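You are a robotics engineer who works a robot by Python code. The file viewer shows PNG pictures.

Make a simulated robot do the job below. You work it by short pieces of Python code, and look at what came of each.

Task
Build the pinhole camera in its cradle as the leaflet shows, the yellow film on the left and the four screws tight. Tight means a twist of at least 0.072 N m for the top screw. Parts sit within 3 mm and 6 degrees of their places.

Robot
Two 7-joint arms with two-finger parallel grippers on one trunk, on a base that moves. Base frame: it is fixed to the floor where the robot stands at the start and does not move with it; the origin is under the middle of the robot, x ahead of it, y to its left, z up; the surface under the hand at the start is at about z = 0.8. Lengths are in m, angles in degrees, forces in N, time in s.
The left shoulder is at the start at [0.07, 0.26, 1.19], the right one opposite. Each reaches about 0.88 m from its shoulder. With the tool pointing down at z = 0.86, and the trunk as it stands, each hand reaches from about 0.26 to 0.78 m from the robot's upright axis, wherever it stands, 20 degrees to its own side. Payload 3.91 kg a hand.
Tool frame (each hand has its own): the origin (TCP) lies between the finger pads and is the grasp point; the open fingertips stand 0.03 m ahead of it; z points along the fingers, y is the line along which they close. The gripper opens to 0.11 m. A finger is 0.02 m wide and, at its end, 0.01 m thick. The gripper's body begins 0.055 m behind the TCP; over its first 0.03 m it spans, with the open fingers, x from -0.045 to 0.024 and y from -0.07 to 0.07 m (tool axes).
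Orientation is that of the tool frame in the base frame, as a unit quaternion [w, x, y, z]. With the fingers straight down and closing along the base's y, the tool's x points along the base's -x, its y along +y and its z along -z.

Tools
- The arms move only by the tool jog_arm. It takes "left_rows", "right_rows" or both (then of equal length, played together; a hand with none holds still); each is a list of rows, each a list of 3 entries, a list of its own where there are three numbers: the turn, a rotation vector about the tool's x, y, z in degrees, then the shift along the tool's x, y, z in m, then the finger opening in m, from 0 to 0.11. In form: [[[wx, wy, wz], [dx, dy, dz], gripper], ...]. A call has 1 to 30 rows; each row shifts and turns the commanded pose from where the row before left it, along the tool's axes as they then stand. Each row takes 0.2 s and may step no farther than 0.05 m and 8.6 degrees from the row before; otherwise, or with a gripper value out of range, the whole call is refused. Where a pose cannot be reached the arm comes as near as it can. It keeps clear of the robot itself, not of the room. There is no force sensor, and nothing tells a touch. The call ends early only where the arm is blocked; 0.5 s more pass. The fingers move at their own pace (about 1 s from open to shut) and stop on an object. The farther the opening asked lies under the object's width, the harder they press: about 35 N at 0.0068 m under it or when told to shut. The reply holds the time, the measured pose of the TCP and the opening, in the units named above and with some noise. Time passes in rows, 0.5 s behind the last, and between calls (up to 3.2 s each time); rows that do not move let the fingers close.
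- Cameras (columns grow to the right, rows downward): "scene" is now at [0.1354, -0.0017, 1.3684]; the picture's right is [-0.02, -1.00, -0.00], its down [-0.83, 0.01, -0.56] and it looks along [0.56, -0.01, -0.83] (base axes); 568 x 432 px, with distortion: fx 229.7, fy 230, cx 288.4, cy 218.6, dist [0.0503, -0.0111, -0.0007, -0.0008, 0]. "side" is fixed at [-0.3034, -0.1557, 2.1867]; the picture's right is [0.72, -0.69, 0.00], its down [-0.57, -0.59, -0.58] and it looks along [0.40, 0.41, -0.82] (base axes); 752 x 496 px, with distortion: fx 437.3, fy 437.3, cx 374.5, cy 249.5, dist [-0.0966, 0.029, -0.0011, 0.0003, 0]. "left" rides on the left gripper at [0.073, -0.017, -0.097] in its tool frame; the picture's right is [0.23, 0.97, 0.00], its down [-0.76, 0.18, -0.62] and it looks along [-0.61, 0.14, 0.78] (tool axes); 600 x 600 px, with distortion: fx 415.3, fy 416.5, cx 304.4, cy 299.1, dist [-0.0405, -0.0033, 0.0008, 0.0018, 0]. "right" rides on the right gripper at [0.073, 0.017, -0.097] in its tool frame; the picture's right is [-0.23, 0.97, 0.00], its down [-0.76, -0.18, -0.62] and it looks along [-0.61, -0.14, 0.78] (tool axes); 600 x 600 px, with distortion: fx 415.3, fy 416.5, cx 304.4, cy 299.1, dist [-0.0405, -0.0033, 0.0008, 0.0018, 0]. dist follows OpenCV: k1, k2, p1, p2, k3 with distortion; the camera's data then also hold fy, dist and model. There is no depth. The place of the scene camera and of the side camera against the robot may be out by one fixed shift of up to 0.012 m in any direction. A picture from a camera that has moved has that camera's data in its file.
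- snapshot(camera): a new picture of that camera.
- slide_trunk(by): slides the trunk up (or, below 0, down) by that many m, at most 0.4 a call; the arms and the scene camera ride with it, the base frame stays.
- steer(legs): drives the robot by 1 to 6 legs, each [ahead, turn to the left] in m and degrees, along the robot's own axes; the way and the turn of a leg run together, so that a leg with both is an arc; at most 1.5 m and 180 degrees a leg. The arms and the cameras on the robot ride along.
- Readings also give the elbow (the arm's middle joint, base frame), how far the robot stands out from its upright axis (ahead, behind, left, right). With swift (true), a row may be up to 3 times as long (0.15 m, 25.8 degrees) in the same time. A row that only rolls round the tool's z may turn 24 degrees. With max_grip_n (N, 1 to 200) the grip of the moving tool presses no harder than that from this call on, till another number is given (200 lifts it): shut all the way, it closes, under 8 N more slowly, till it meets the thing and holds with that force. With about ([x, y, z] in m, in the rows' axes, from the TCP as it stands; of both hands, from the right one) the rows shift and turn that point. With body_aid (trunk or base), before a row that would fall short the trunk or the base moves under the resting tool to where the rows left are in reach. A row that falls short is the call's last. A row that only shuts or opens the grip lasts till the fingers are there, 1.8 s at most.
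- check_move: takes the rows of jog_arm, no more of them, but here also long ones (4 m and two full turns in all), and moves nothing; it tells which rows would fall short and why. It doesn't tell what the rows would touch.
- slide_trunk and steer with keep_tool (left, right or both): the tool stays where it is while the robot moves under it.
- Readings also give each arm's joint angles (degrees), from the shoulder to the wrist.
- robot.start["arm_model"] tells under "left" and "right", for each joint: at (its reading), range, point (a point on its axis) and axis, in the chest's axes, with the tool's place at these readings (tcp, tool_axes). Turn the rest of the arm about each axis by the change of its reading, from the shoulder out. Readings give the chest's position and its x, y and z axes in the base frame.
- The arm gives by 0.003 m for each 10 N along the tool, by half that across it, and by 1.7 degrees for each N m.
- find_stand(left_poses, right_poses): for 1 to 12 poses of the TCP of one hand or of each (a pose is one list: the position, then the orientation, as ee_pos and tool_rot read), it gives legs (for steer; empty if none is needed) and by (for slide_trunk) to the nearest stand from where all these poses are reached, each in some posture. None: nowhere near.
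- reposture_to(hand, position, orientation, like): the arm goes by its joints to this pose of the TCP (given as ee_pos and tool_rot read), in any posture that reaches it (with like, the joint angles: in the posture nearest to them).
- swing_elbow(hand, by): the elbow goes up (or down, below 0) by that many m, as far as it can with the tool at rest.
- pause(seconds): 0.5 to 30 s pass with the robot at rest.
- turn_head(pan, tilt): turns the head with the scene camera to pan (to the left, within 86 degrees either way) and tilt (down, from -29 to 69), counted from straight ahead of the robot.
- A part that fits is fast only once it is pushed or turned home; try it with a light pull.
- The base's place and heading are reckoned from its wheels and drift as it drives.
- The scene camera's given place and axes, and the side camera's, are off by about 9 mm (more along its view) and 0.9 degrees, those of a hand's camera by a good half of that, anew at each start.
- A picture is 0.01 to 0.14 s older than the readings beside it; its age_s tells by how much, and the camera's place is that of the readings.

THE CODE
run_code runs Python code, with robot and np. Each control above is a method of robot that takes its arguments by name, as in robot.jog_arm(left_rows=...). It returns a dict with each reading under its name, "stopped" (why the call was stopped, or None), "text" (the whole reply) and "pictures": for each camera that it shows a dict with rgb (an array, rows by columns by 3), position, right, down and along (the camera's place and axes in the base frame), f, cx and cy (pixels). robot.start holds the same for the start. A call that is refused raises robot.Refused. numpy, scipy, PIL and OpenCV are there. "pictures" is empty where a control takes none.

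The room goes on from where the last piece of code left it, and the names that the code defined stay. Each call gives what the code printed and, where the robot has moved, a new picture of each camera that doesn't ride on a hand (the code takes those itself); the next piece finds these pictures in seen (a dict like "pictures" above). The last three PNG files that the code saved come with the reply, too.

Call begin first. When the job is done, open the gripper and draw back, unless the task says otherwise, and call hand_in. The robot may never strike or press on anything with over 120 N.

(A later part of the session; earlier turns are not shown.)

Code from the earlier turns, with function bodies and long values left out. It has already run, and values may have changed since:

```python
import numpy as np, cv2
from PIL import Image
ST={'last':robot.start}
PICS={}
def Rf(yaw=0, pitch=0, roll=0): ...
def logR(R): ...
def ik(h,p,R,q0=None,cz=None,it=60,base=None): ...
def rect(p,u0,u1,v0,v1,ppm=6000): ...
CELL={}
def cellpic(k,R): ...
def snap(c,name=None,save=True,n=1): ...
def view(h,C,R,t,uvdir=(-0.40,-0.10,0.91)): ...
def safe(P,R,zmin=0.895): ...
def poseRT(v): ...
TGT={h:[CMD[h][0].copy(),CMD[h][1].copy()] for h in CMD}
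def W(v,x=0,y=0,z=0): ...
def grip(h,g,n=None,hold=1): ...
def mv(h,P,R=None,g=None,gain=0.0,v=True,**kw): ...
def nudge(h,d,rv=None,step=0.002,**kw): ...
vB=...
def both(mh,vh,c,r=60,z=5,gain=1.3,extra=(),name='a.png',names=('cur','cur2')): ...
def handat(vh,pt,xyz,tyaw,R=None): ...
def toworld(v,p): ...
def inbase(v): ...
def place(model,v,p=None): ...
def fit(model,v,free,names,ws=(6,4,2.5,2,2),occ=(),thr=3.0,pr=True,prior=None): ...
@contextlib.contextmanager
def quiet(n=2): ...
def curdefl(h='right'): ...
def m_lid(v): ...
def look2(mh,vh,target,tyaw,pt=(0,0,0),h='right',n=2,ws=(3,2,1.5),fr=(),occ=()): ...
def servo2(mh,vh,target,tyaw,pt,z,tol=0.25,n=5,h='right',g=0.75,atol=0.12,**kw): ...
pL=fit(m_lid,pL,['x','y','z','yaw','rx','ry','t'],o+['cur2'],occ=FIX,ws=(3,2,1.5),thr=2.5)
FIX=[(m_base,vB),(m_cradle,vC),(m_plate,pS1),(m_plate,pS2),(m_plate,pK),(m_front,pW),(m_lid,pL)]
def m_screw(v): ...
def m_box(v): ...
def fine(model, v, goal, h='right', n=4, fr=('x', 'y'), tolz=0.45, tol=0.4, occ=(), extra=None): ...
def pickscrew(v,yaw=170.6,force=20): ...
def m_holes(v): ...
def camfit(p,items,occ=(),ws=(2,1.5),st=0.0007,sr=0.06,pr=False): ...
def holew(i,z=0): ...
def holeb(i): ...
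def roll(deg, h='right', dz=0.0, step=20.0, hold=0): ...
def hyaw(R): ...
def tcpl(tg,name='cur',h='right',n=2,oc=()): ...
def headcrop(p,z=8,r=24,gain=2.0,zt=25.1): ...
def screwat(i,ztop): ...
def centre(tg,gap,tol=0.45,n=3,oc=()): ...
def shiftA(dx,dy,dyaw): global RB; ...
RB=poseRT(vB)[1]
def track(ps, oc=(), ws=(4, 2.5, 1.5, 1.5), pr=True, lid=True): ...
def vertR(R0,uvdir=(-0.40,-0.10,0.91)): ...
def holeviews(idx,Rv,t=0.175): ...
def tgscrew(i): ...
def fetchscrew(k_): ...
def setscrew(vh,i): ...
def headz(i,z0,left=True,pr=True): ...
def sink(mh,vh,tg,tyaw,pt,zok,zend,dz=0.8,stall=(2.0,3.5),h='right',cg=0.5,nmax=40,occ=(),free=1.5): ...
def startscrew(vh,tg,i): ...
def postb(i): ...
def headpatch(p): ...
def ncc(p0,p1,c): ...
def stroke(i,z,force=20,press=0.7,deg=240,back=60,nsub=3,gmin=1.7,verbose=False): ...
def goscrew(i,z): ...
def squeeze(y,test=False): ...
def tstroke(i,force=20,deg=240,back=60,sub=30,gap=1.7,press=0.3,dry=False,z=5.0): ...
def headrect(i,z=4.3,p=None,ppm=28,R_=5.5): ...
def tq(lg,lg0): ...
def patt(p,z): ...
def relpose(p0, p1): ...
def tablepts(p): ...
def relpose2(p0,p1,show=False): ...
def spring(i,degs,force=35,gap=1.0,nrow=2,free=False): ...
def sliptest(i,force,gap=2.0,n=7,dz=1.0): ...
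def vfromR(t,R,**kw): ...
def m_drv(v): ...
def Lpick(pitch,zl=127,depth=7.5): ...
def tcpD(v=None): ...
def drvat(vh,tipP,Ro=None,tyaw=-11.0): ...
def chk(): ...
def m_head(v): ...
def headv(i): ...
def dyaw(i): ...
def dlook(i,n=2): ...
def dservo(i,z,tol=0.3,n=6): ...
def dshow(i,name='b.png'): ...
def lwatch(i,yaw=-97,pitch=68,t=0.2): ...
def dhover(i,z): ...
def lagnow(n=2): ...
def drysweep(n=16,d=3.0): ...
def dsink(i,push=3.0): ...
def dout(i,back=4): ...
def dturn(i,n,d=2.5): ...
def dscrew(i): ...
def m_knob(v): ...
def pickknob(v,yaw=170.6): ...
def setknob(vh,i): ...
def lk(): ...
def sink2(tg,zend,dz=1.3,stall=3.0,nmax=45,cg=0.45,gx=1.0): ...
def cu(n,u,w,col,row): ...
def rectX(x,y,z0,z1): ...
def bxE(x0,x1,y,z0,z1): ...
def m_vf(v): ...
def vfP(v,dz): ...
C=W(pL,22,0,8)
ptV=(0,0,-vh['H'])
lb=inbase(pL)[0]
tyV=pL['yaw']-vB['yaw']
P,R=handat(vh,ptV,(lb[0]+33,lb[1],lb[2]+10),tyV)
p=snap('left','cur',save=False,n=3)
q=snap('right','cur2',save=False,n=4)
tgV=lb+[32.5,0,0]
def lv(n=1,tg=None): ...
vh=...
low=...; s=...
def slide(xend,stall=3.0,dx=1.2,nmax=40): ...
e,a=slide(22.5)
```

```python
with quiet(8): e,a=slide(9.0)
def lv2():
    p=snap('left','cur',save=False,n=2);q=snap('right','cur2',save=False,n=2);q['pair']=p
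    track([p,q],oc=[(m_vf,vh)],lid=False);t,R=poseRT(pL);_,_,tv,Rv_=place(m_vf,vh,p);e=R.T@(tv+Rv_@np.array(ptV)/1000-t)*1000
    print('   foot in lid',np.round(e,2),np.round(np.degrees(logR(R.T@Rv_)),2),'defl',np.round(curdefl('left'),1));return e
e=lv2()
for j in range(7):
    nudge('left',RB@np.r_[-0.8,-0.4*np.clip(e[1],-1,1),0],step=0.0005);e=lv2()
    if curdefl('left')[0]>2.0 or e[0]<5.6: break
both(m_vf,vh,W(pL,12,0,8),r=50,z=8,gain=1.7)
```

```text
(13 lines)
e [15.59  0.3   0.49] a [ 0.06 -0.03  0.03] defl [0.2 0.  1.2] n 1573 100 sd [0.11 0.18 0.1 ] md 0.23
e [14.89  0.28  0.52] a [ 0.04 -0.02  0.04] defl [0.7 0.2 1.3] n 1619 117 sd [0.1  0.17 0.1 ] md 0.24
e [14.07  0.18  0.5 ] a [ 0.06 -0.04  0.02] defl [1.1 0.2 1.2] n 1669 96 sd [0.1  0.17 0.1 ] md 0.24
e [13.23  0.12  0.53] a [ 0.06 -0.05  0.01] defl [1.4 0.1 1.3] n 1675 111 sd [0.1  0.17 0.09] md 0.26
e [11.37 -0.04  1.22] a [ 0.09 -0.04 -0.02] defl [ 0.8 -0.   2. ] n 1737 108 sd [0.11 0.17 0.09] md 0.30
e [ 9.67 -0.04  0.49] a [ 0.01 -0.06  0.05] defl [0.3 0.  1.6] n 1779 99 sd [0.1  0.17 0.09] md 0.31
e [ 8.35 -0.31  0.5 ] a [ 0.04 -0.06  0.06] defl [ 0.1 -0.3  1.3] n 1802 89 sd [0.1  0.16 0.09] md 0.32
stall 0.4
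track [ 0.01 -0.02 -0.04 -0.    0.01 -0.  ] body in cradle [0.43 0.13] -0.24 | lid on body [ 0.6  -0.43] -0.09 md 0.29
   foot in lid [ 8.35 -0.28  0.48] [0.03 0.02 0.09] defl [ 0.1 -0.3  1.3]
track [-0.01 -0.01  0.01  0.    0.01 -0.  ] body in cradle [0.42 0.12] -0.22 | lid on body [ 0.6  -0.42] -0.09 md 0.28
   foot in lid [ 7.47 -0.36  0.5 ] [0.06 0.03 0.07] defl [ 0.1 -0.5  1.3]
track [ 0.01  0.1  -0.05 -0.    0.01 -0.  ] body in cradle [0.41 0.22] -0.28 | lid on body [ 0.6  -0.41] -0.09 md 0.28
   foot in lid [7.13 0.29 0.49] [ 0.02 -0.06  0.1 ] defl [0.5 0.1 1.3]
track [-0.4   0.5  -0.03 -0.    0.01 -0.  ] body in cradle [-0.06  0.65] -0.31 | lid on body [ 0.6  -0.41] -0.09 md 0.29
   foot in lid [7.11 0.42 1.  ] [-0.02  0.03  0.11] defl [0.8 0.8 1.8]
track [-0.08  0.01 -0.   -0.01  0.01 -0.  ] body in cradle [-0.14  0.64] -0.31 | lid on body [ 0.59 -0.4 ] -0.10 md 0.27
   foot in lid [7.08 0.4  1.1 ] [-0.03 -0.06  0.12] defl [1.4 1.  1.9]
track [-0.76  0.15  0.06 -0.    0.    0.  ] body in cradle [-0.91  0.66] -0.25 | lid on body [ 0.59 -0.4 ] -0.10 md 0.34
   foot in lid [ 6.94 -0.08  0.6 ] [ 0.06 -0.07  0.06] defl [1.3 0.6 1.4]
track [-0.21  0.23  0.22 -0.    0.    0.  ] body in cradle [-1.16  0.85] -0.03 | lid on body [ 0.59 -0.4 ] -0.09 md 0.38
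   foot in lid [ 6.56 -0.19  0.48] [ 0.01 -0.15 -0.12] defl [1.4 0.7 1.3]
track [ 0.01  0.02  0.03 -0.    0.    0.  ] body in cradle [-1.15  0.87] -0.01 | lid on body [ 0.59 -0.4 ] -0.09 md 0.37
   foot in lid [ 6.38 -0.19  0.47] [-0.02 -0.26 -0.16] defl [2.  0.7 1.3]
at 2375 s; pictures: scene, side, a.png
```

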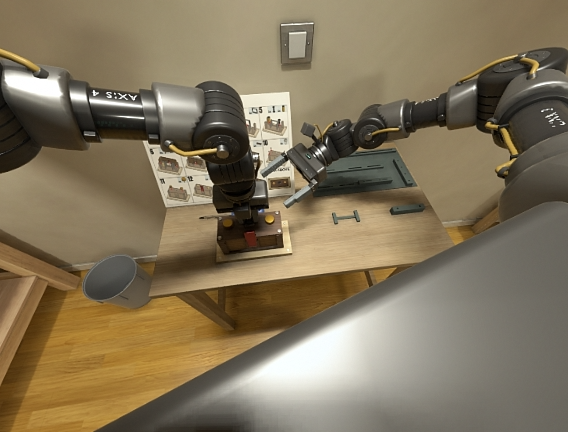

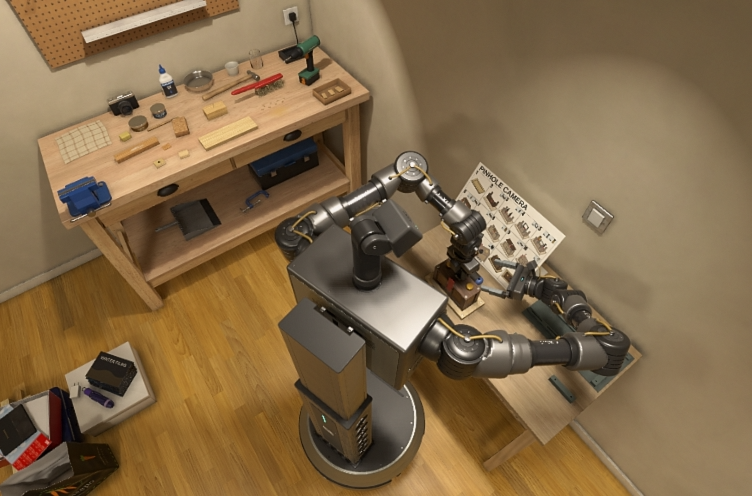

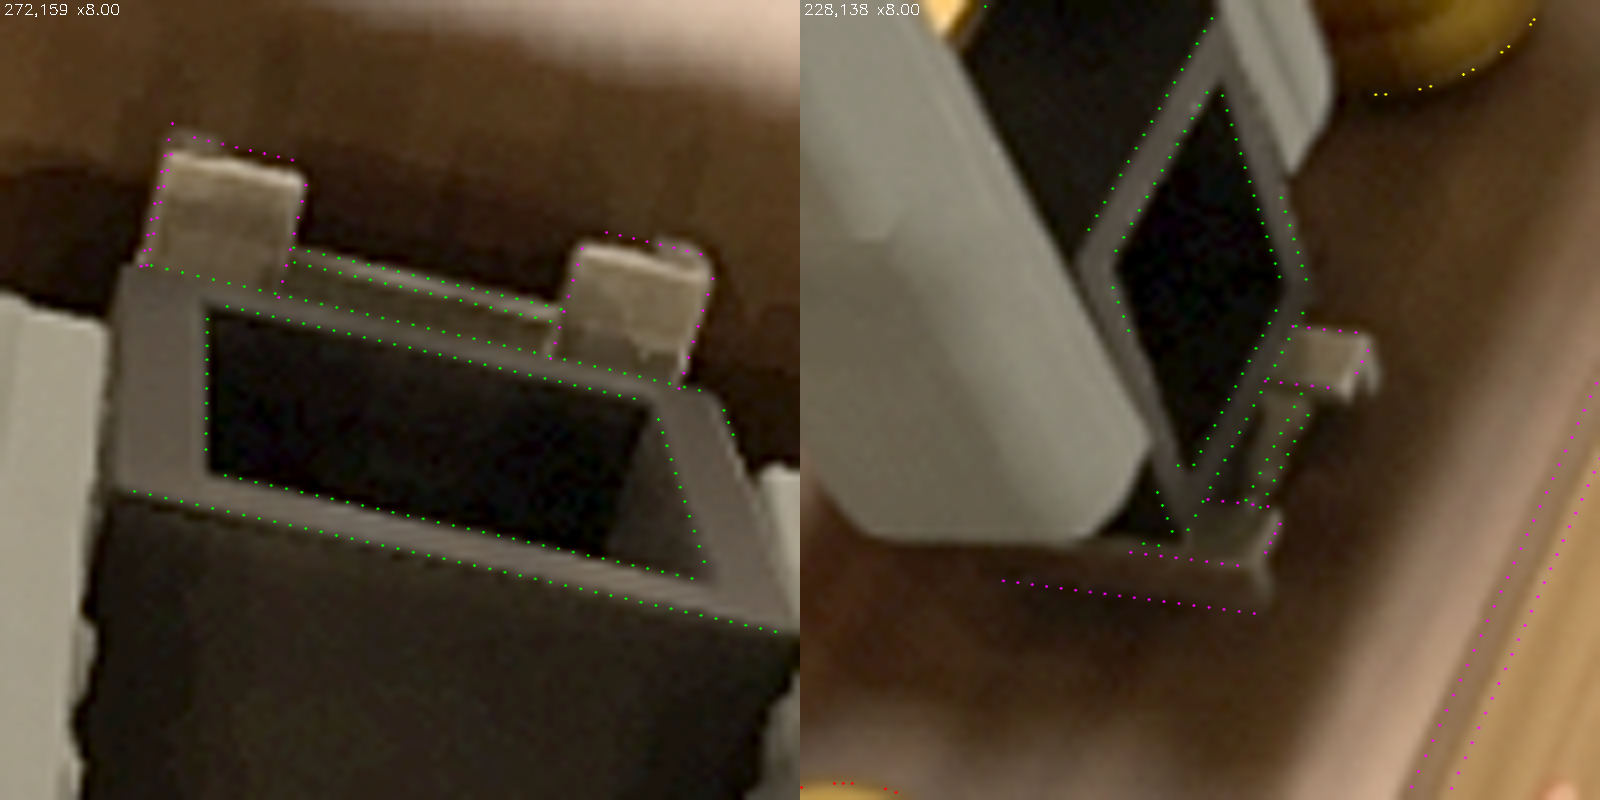

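```python
pV=toworld(vh,PICS['cur'])
grip('left',0.031);grip('left',0.045);nudge('left',[0,0,25],step=0.004);nudge('left',[0,0,35],step=0.012)
p=snap('left','cur',save=False,n=3);q=snap('right','cur2',save=False,n=4);q['pair']=p;track([p,q],oc=[(m_vf,pV)],lid=False)
pV=fit(m_vf,pV,['x','y','z','yaw','rx','ry'],[p,q],ws=(3,2,1.5),thr=2,occ=FIX,prior=dict(x=1,y=1,z=.7,rx=.7,ry=.7,yaw=2))
t,R=poseRT(pL);print('in lid',np.round(R.T@(poseRT(pV)[0]-t)*1000,2),pV['yaw']-pL['yaw'])
both(m_vf,pV,W(pL,7,0,16),r=60,z=7,gain=1.7)
```

```text
opening 0.0311 
opening 0.0451 
track [ 0.27 -0.13 -0.07  0.01  0.   -0.  ] body in cradle [-0.87  0.78] -0.07 | lid on body [ 0.6  -0.39] -0.09 md 0.25
x=464.80(0.14) y=200.73(0.08) z=930.59(0.17) yaw=-9.88(0.43) rx=0.43(0.29) ry=-0.53(0.34) | n 225 med 0.25
in lid [ 5.82  0.1  33.04] -0.30925065152016273
at 2379 s; pictures: scene, side, a.png
```

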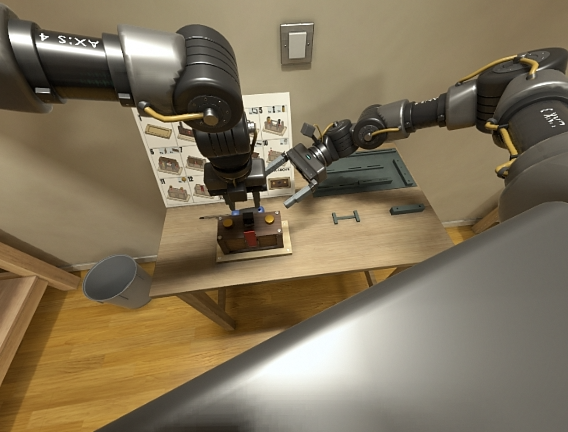

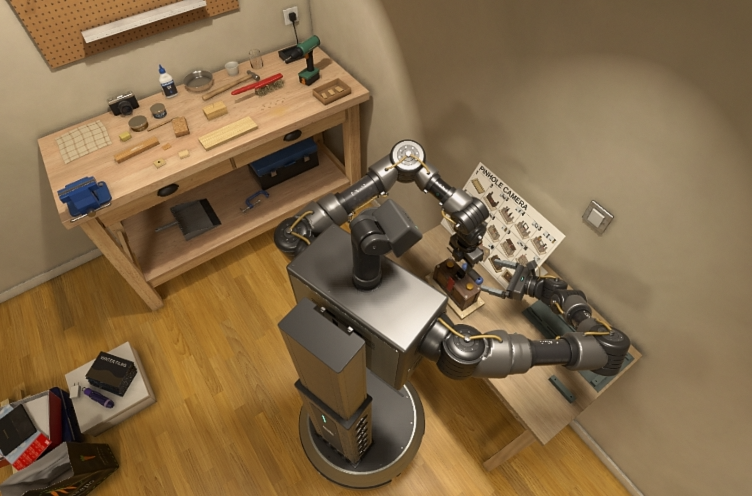

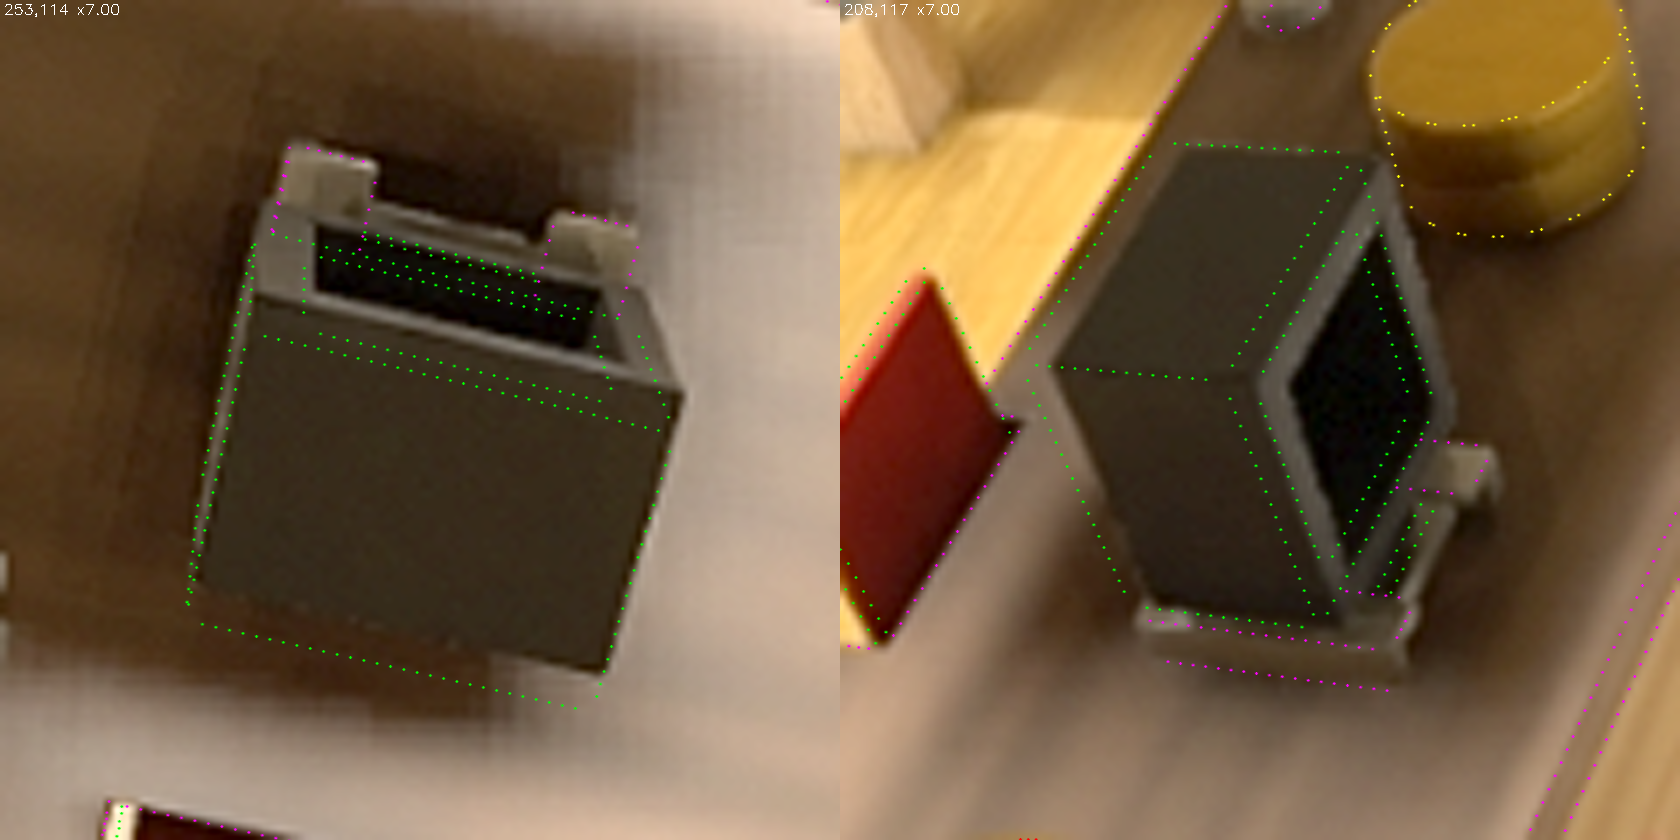

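```python
import inspect
p=snap('left','cur',save=False,n=2);q=snap('right','cur2',save=False,n=2);q['pair']=p
c=W(pL,8,0,33)*1000
v=dict(pV);v['x'],v['y'],v['z']=c
track([p,q],oc=[(m_vf,v)],lid=False)
def inlid(v):
    t,R=poseRT(pL);e=R.T@(np.array([v['x'],v['y'],v['z']])/1000-t)*1000
    print('in lid',np.round(e,2),'yaw',round(v['yaw']-pL['yaw'],2),'rx,ry',round(v['rx'],2),round(v['ry'],2));return e
v=fit(m_vf,v,['x','y','z','yaw'],['cur','cur2'],ws=(4,3,2,2),occ=FIX)
inlid(v)
both(m_vf,v,W(pL,8,0,18),r=100,z=4)
```

```text
track [ 0.   -0.   -0.    0.01  0.   -0.  ] body in cradle [-0.86  0.78] -0.07 | lid on body [ 0.6  -0.39] -0.09 md 0.24
x=467.10(0.05) y=200.36(0.05) z=930.38(0.13) yaw=-9.55(0.28) | n 364 med 0.24
in lid [ 8.13  0.12 32.84] yaw 0.03 rx,ry 0.43 -0.53
at 2379 s; pictures: a.png
```

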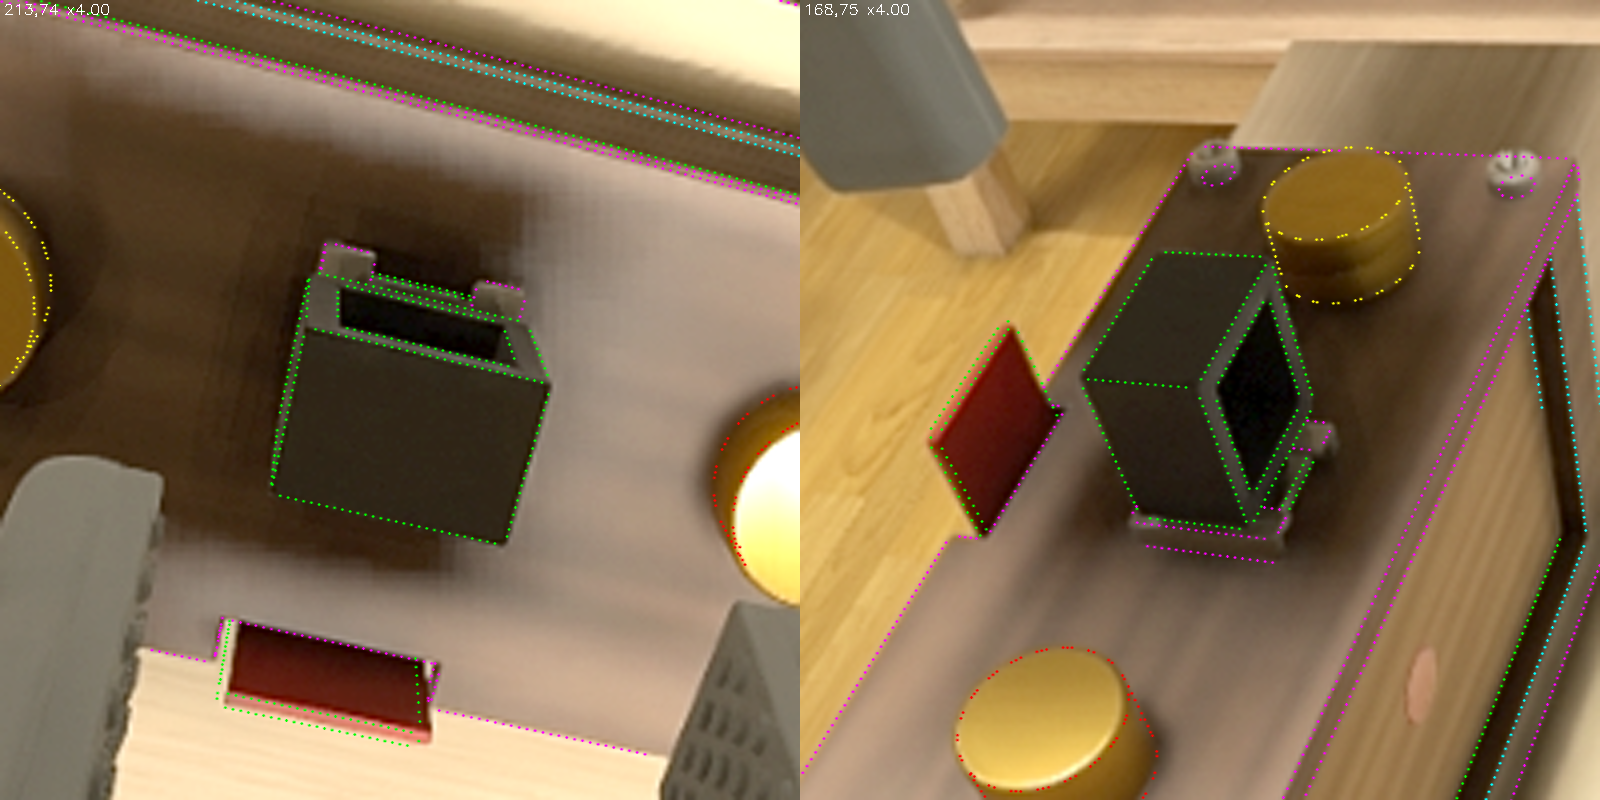

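```python
pV.update(v);pV['rx']=0;pV['ry']=0
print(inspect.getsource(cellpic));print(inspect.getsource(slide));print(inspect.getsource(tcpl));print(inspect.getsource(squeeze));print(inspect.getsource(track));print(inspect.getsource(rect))
print(list(PICS.keys()))
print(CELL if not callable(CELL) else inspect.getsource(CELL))
```

```text
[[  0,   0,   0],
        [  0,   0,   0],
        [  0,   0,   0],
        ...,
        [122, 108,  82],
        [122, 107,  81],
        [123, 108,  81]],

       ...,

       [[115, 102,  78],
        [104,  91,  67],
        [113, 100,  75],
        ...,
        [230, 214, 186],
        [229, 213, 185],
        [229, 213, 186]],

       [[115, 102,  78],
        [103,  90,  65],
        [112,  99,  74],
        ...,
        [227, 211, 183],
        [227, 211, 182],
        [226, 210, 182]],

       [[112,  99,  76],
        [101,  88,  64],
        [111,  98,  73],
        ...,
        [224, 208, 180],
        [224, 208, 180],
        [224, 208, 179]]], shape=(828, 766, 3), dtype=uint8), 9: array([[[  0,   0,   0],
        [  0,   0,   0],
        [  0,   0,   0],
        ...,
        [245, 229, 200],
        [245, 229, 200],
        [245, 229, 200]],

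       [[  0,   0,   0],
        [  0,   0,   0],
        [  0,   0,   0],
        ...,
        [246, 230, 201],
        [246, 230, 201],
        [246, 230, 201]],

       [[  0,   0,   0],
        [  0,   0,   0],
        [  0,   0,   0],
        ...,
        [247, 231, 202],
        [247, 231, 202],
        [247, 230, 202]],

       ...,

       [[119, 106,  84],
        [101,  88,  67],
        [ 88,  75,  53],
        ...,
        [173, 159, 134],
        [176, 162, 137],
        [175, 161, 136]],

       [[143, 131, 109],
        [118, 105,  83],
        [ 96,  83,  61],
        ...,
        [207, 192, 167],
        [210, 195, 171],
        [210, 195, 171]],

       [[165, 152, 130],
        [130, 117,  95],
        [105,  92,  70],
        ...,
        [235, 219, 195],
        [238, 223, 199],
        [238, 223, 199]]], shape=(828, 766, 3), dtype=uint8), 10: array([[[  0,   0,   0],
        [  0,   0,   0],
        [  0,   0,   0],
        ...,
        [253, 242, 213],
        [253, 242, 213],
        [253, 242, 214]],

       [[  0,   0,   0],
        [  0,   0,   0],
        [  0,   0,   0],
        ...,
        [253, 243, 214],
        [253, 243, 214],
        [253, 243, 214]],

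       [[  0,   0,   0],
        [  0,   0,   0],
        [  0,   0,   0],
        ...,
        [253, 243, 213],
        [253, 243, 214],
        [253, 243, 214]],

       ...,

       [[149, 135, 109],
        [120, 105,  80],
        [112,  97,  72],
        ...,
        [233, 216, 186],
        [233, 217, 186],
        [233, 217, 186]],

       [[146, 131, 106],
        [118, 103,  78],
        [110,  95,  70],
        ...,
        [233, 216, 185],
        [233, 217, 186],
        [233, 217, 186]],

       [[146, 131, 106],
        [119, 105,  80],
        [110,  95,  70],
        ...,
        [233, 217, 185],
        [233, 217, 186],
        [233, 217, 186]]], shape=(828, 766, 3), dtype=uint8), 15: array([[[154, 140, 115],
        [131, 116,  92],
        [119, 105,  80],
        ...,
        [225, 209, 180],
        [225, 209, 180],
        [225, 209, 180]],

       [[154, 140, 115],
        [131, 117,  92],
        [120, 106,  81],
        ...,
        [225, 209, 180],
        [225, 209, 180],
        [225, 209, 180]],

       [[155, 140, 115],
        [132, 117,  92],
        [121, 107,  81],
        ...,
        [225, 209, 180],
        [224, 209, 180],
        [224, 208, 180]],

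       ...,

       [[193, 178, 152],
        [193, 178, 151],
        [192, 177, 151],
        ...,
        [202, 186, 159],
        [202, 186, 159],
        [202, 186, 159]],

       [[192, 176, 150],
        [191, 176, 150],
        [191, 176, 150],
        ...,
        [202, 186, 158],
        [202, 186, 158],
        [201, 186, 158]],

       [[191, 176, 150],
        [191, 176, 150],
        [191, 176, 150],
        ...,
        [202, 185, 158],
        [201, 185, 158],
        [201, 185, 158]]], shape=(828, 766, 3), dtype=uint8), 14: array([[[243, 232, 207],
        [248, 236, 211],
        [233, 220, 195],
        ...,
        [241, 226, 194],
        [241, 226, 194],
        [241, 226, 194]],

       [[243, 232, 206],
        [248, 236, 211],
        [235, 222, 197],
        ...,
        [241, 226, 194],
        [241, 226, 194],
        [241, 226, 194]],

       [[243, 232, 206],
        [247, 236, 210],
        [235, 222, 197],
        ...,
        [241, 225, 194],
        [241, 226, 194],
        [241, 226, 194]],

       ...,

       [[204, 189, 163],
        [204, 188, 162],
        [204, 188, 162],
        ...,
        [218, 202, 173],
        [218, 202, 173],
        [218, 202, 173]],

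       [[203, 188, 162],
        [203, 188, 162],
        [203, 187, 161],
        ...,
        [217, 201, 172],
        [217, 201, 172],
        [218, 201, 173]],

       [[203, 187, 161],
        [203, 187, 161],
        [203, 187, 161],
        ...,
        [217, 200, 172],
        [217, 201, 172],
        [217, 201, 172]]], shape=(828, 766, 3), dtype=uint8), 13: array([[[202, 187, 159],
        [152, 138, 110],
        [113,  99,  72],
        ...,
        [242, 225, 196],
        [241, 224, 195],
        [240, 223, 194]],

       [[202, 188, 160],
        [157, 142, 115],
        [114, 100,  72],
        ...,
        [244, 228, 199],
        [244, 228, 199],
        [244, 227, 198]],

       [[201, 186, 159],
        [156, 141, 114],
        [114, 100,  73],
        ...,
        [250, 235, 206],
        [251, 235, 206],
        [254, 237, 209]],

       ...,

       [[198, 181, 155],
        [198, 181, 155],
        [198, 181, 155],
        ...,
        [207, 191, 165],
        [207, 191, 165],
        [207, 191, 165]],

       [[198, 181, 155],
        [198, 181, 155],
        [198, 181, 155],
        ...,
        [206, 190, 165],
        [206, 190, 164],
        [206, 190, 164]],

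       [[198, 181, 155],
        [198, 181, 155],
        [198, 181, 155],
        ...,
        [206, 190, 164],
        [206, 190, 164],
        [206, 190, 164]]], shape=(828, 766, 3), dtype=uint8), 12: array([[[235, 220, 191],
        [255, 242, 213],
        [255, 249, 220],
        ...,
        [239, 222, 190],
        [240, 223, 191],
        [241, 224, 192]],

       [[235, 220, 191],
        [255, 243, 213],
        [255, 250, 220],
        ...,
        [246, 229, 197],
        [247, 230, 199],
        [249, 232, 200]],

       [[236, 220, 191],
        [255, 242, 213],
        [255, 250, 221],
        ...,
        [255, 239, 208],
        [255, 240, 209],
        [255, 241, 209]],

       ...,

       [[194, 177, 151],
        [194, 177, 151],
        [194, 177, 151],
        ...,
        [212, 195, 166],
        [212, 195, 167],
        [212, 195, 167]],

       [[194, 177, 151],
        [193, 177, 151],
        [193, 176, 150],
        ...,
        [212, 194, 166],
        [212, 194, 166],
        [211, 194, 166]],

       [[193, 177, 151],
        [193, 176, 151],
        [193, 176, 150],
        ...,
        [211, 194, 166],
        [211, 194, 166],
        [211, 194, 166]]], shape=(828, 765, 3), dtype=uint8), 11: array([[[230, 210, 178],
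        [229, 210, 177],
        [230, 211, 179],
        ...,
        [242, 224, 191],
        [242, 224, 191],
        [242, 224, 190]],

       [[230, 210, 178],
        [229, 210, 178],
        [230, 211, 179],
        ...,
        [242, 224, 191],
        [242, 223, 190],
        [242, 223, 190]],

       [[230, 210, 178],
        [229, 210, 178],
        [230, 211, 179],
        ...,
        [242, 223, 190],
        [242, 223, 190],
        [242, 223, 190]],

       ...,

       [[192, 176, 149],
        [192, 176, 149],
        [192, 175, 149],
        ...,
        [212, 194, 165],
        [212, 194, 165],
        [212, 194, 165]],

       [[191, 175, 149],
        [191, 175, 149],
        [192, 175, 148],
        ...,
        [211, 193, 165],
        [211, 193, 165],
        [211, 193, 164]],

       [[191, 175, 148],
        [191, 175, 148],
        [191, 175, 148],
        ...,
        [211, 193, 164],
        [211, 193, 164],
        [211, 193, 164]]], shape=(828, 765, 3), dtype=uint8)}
at 2379 s; pictures: none, as the robot has not moved
```

```python
print(sorted(CELL.keys()))
ks=sorted(CELL.keys())
def sheet(ks,name,cols=3,s=0.68):
    ims=[cv2.resize(CELL[k],(int(766*s),int(828*s)),interpolation=cv2.INTER_AREA) for k in ks]
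    while len(ims)%cols: ims.append(np.zeros_like(ims[0]))
    Image.fromarray(np.vstack([np.hstack(ims[i:i+cols]) for i in range(0,len(ims),cols)])).save(name)
sheet(ks[-6:],'a.png');sheet(ks[:-6],'b.png',cols=4,s=0.52)
```

```text
[2, 3, 4, 5, 6, 7, 8, 9, 10, 11, 12, 13, 14, 15]
at 2379 s; pictures: a.png, b.png
```

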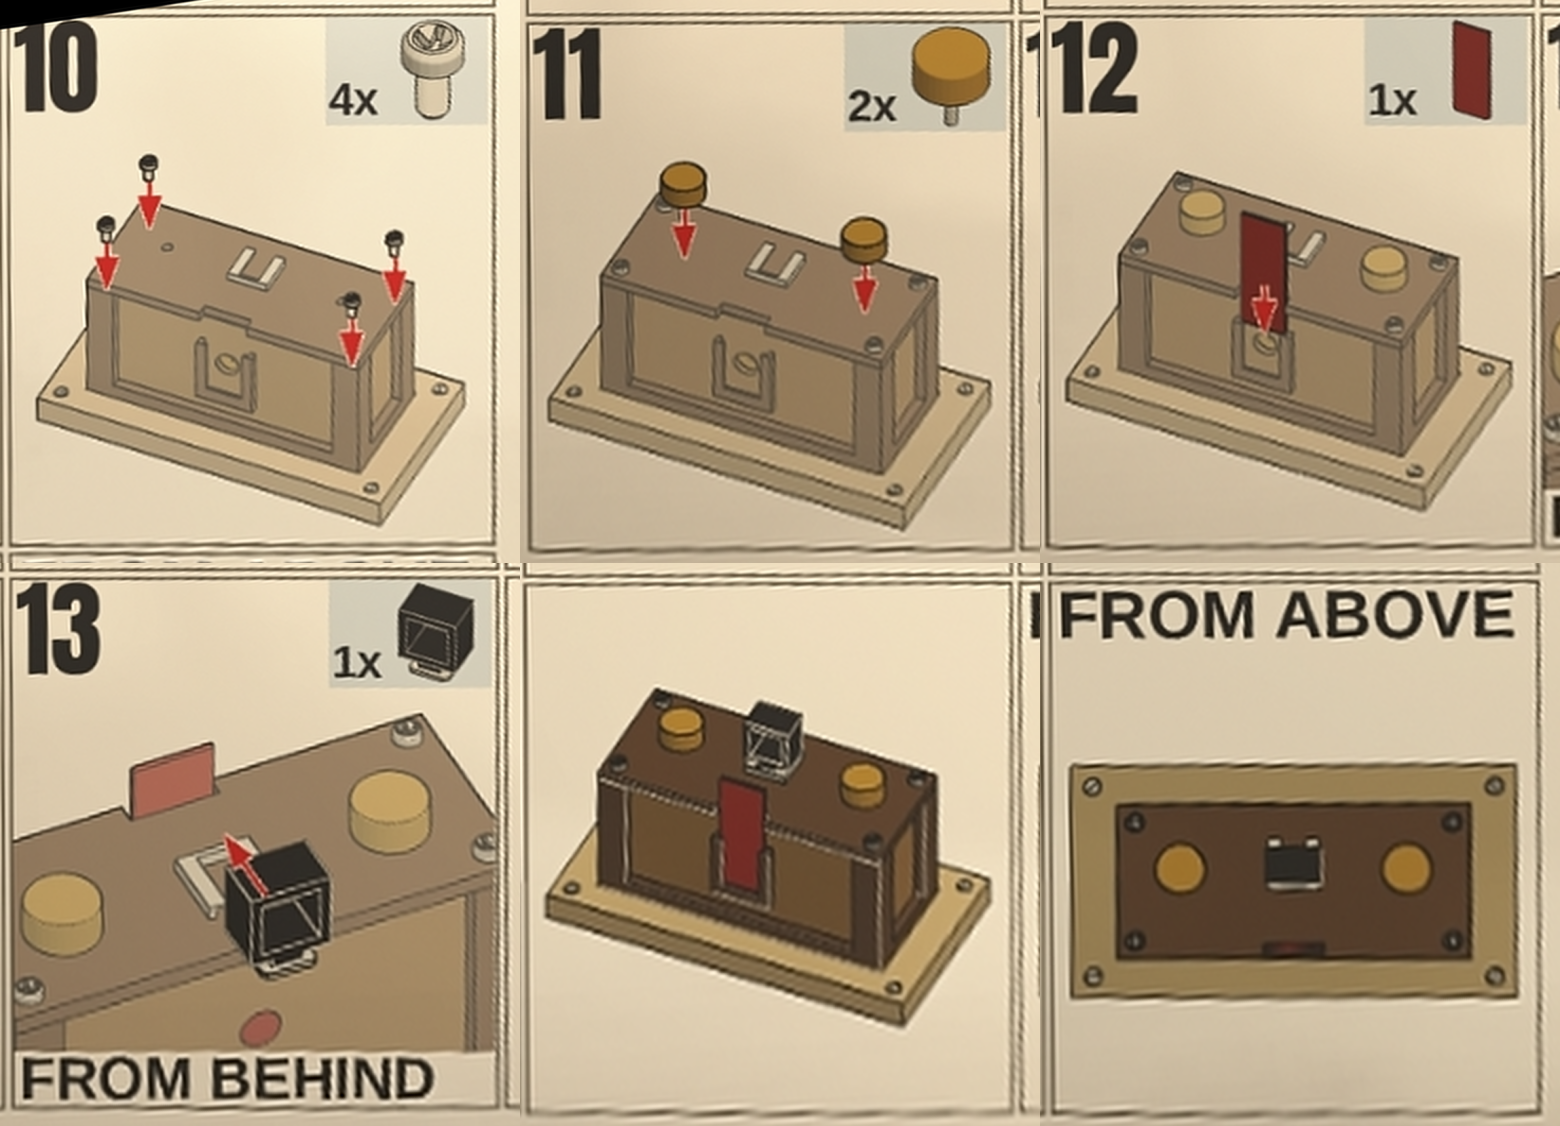

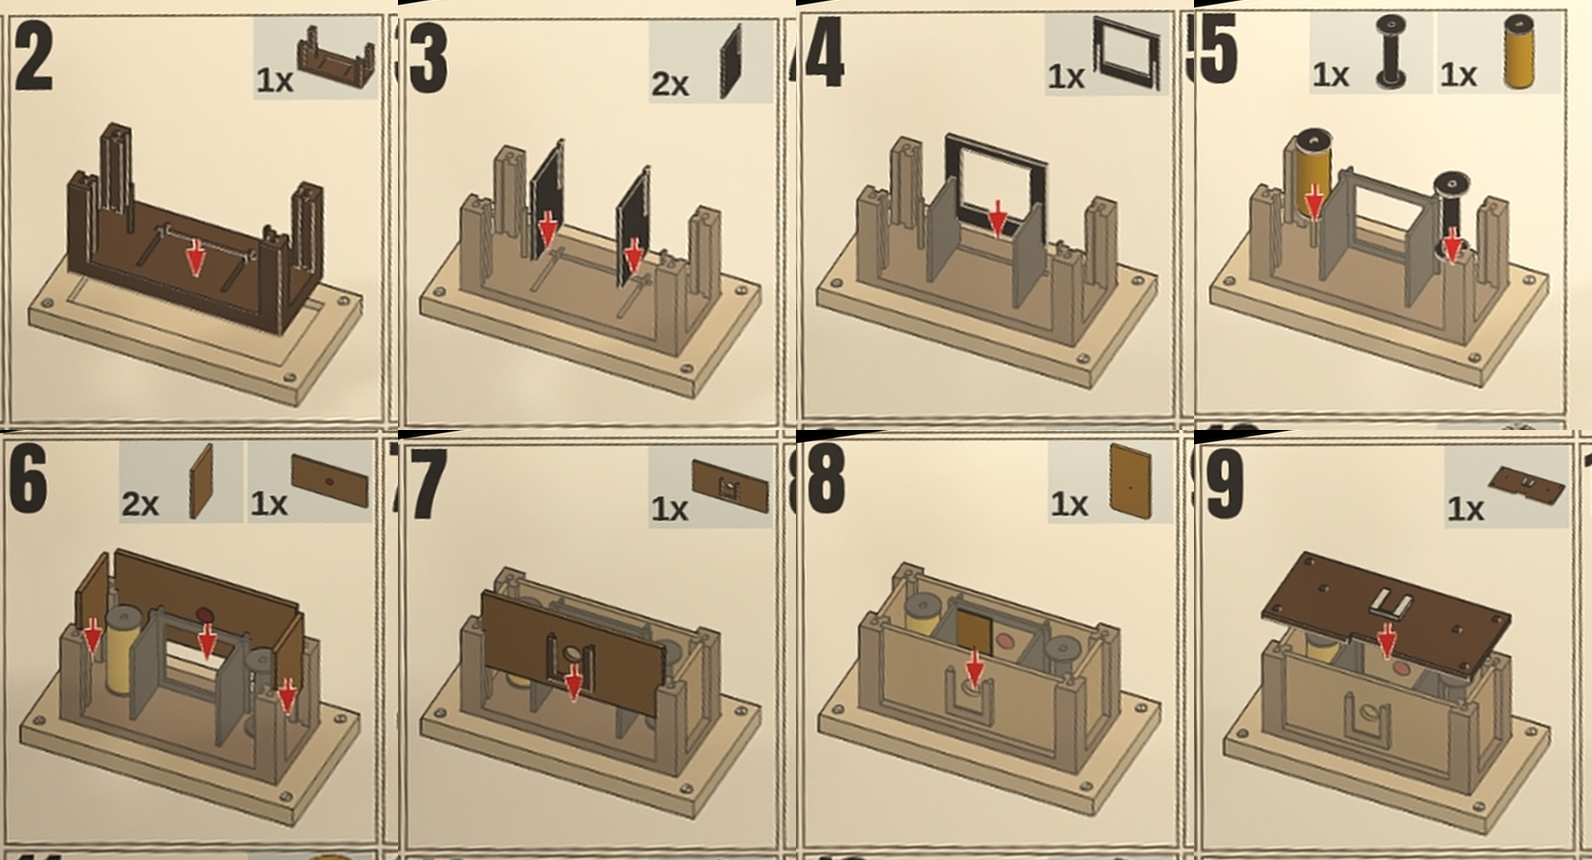

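```python
print(TGT['left'][0], W(pL,8.1,0,33))
tq=np.array([8.1+0.6,0.12-0.4,73.95+33])
e=tcpl(tq,h='left',oc=[(m_vf,pV)]);print(e)
```

```text
[0.4595 0.201  1.0027] [0.467  0.2002 0.9305]
tcp [-6.93 -1.05 73.67] tip gap 43.67 defl [ 0.7 -0.4  1.5] yaw 170.8 lag [-0.05  0.04  0.1 ] q7 -3.1 open 0.0451
[-6.9339 -1.0474 73.6657]
at 2379 s; pictures: none, as the robot has not moved
```

```python
G=np.array([-2.5,0,14.])
nudge('left',RB@np.r_[G[:2]-e[:2],-30],step=0.006);e=tcpl(tq,h='left',oc=[(m_vf,pV)])
nudge('left',RB@np.r_[0.7*(G[:2]-e[:2]),G[2]+10-e[2]],step=0.004);e=tcpl(tq,h='left',oc=[(m_vf,pV)])
nudge('left',RB@np.r_[0.7*(G[:2]-e[:2]),G[2]-e[2]],step=0.003);e=tcpl(tq,h='left',oc=[(m_vf,pV)])
def vfnow(show=False,free=('x','y','z','yaw')):
    p=snap('left','cur',save=False,n=2);q=snap('right','cur2',save=False,n=2);q['pair']=p
    track([p,q],oc=[(m_vf,pV)],lid=False)
    v=fit(m_vf,dict(pV),list(free),['cur','cur2'],ws=(4,3,2,2),occ=FIX);pV.update(v)
    e=inlid(pV)
    if show: both(m_vf,pV,W(pL,8,0,18),r=100,z=4)
    return e
vfnow(True)
```

```text
tcp [-2.53  0.41 42.65] tip gap 12.65 defl [0.6 0.  0.5] yaw 170.8 lag [-0.07  0.07  0.11] q7 -4.4 open 0.0451
tcp [-2.36 -0.47 23.7 ] tip gap -6.30 defl [ 0.8 -0.6  0.2] yaw 170.8 lag [-0.09  0.05  0.1 ] q7 -4.9 open 0.0451
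tcp [-1.67  0.34 14.53] tip gap -15.47 defl [ 1.6 -0.1  0.7] yaw 170.8 lag [-0.07  0.05  0.09] q7 -5.3 open 0.0451
track [ 0.1  -0.03  0.   -0.    0.   -0.  ] body in cradle [-0.76  0.77] -0.07 | lid on body [ 0.6  -0.39] -0.09 md 0.35
x=467.23(0.06) y=200.42(0.04) z=930.52(0.14) yaw=-9.32(0.20) | n 415 med 0.21
in lid [ 8.15  0.21 32.97] yaw 0.26 rx,ry 0 0
at 2384 s; pictures: scene, side, a.png
```

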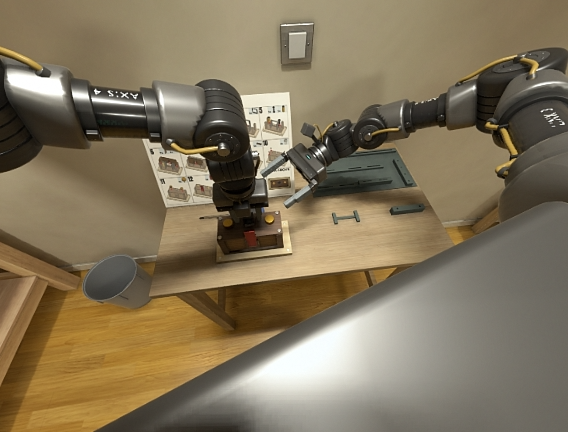

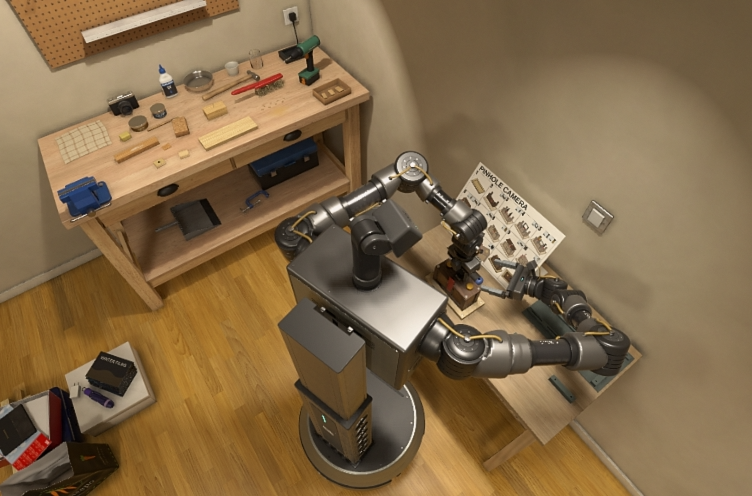

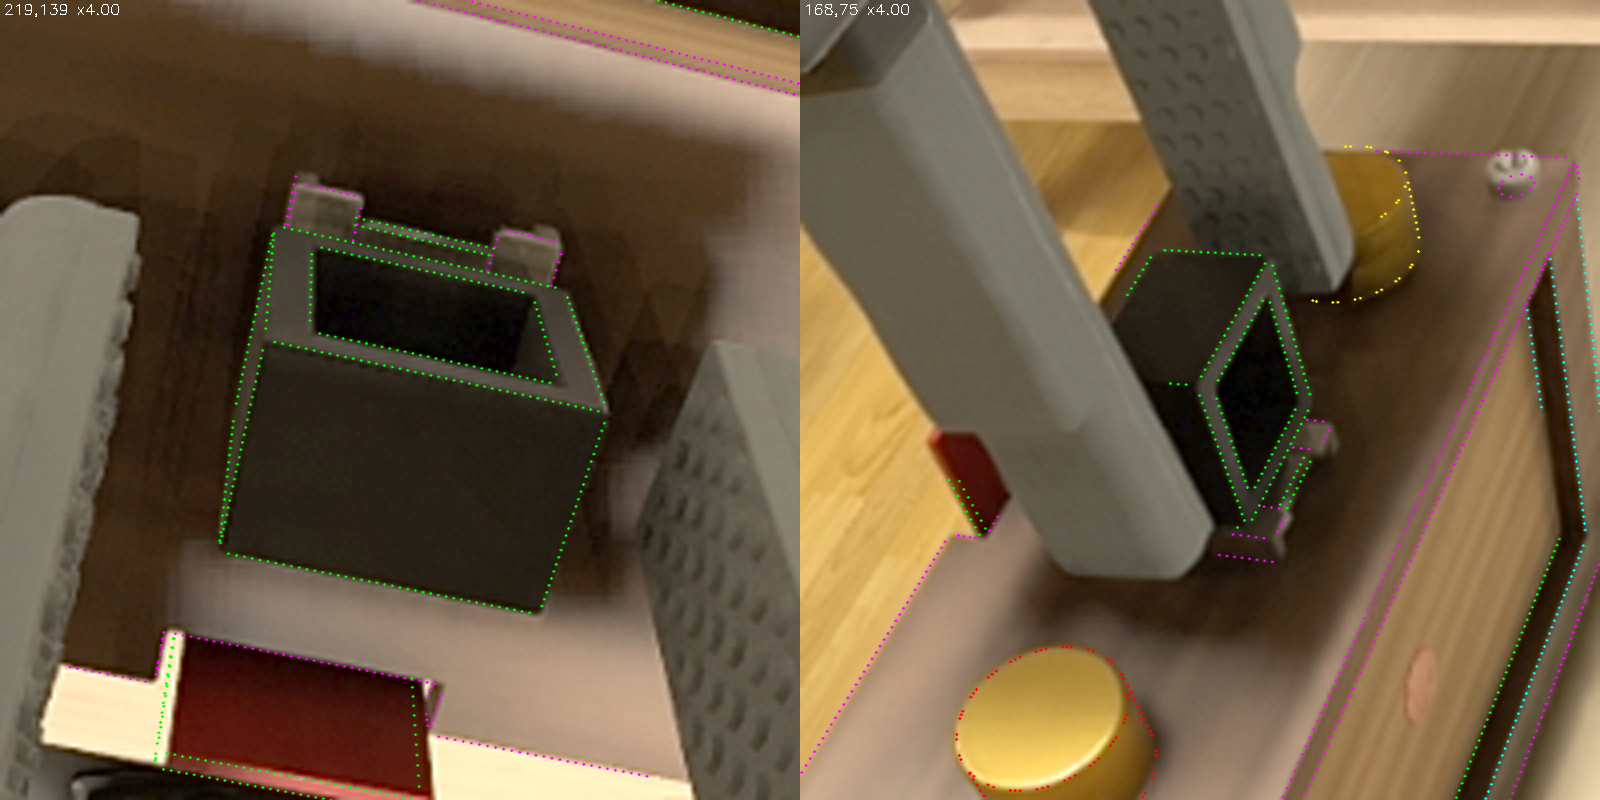

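```python
grip('left',0.032,8);grip('left',0.0,8,hold=3)
FR=('x','y','z','yaw','ry')
vfnow(free=FR);print(np.round(curdefl('left'),1))
for j in range(4):
    nudge('left',RB@np.r_[-0.9,0,0],step=0.0006);vfnow(free=FR);print('defl',np.round(curdefl('left'),1))
both(m_vf,pV,W(pL,8,0,18),r=100,z=4)
```

```text
opening 0.0331 
opening 0.0256 
track [-0.06 -0.04  0.01 -0.    0.   -0.  ] body in cradle [-0.81  0.72] -0.06 | lid on body [ 0.59 -0.39] -0.09 md 0.32
x=467.16(0.08) y=200.40(0.08) z=930.62(0.15) yaw=-8.62(0.26) ry=-0.00(0.14) | n 285 med 0.16
in lid [ 8.14  0.22 33.07] yaw 0.94 rx,ry 0 -0.0
[ 1.9 -0.2  0.9]
track [ 0.04  0.07 -0.02 -0.    0.   -0.  ] body in cradle [-0.78  0.79] -0.08 | lid on body [ 0.59 -0.38] -0.09 md 0.35
x=466.30(0.08) y=200.53(0.08) z=930.70(0.16) yaw=-8.61(0.26) ry=0.00(0.14) | n 285 med 0.16
in lid [ 7.24  0.13 33.15] yaw 0.98 rx,ry 0 0.0
defl [ 1.9 -0.2  0.9]
track [-0.35  0.06  0.15  0.   -0.    0.  ] body in cradle [-1.13  0.8 ] 0.07 | lid on body [ 0.59 -0.38] -0.09 md 0.40
x=465.98(0.14) y=200.22(0.10) z=931.20(0.32) yaw=-9.01(0.37) ry=2.10(0.19) | n 231 med 0.46
in lid [ 7.33 -0.25 33.65] yaw 0.42 rx,ry 0 2.1
defl [ 1.3 -0.8  0.8]
track [-0.04 -0.05  0.   -0.    0.    0.  ] body in cradle [-1.16  0.74] 0.07 | lid on body [ 0.59 -0.38] -0.09 md 0.41
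x=464.66(0.11) y=200.21(0.09) z=930.58(0.22) yaw=-8.76(0.26) ry=-0.65(0.14) | n 269 med 0.19
in lid [ 6.06 -0.41 33.03] yaw 0.67 rx,ry 0 -0.65
defl [ 2.2 -0.8  0.9]
track [-0.09  0.14  0.06 -0.    0.    0.  ] body in cradle [-1.27  0.86] 0.14 | lid on body [ 0.59 -0.38] -0.09 md 0.37
x=463.80(0.08) y=200.41(0.08) z=930.79(0.15) yaw=-8.82(0.26) ry=-1.77(0.14) | n 292 med 0.18
in lid [ 5.29 -0.5  33.25] yaw 0.55 rx,ry 0 -1.77
defl [ 2.1 -0.8  0.8]
at 2390 s; pictures: scene, side, a.png
```

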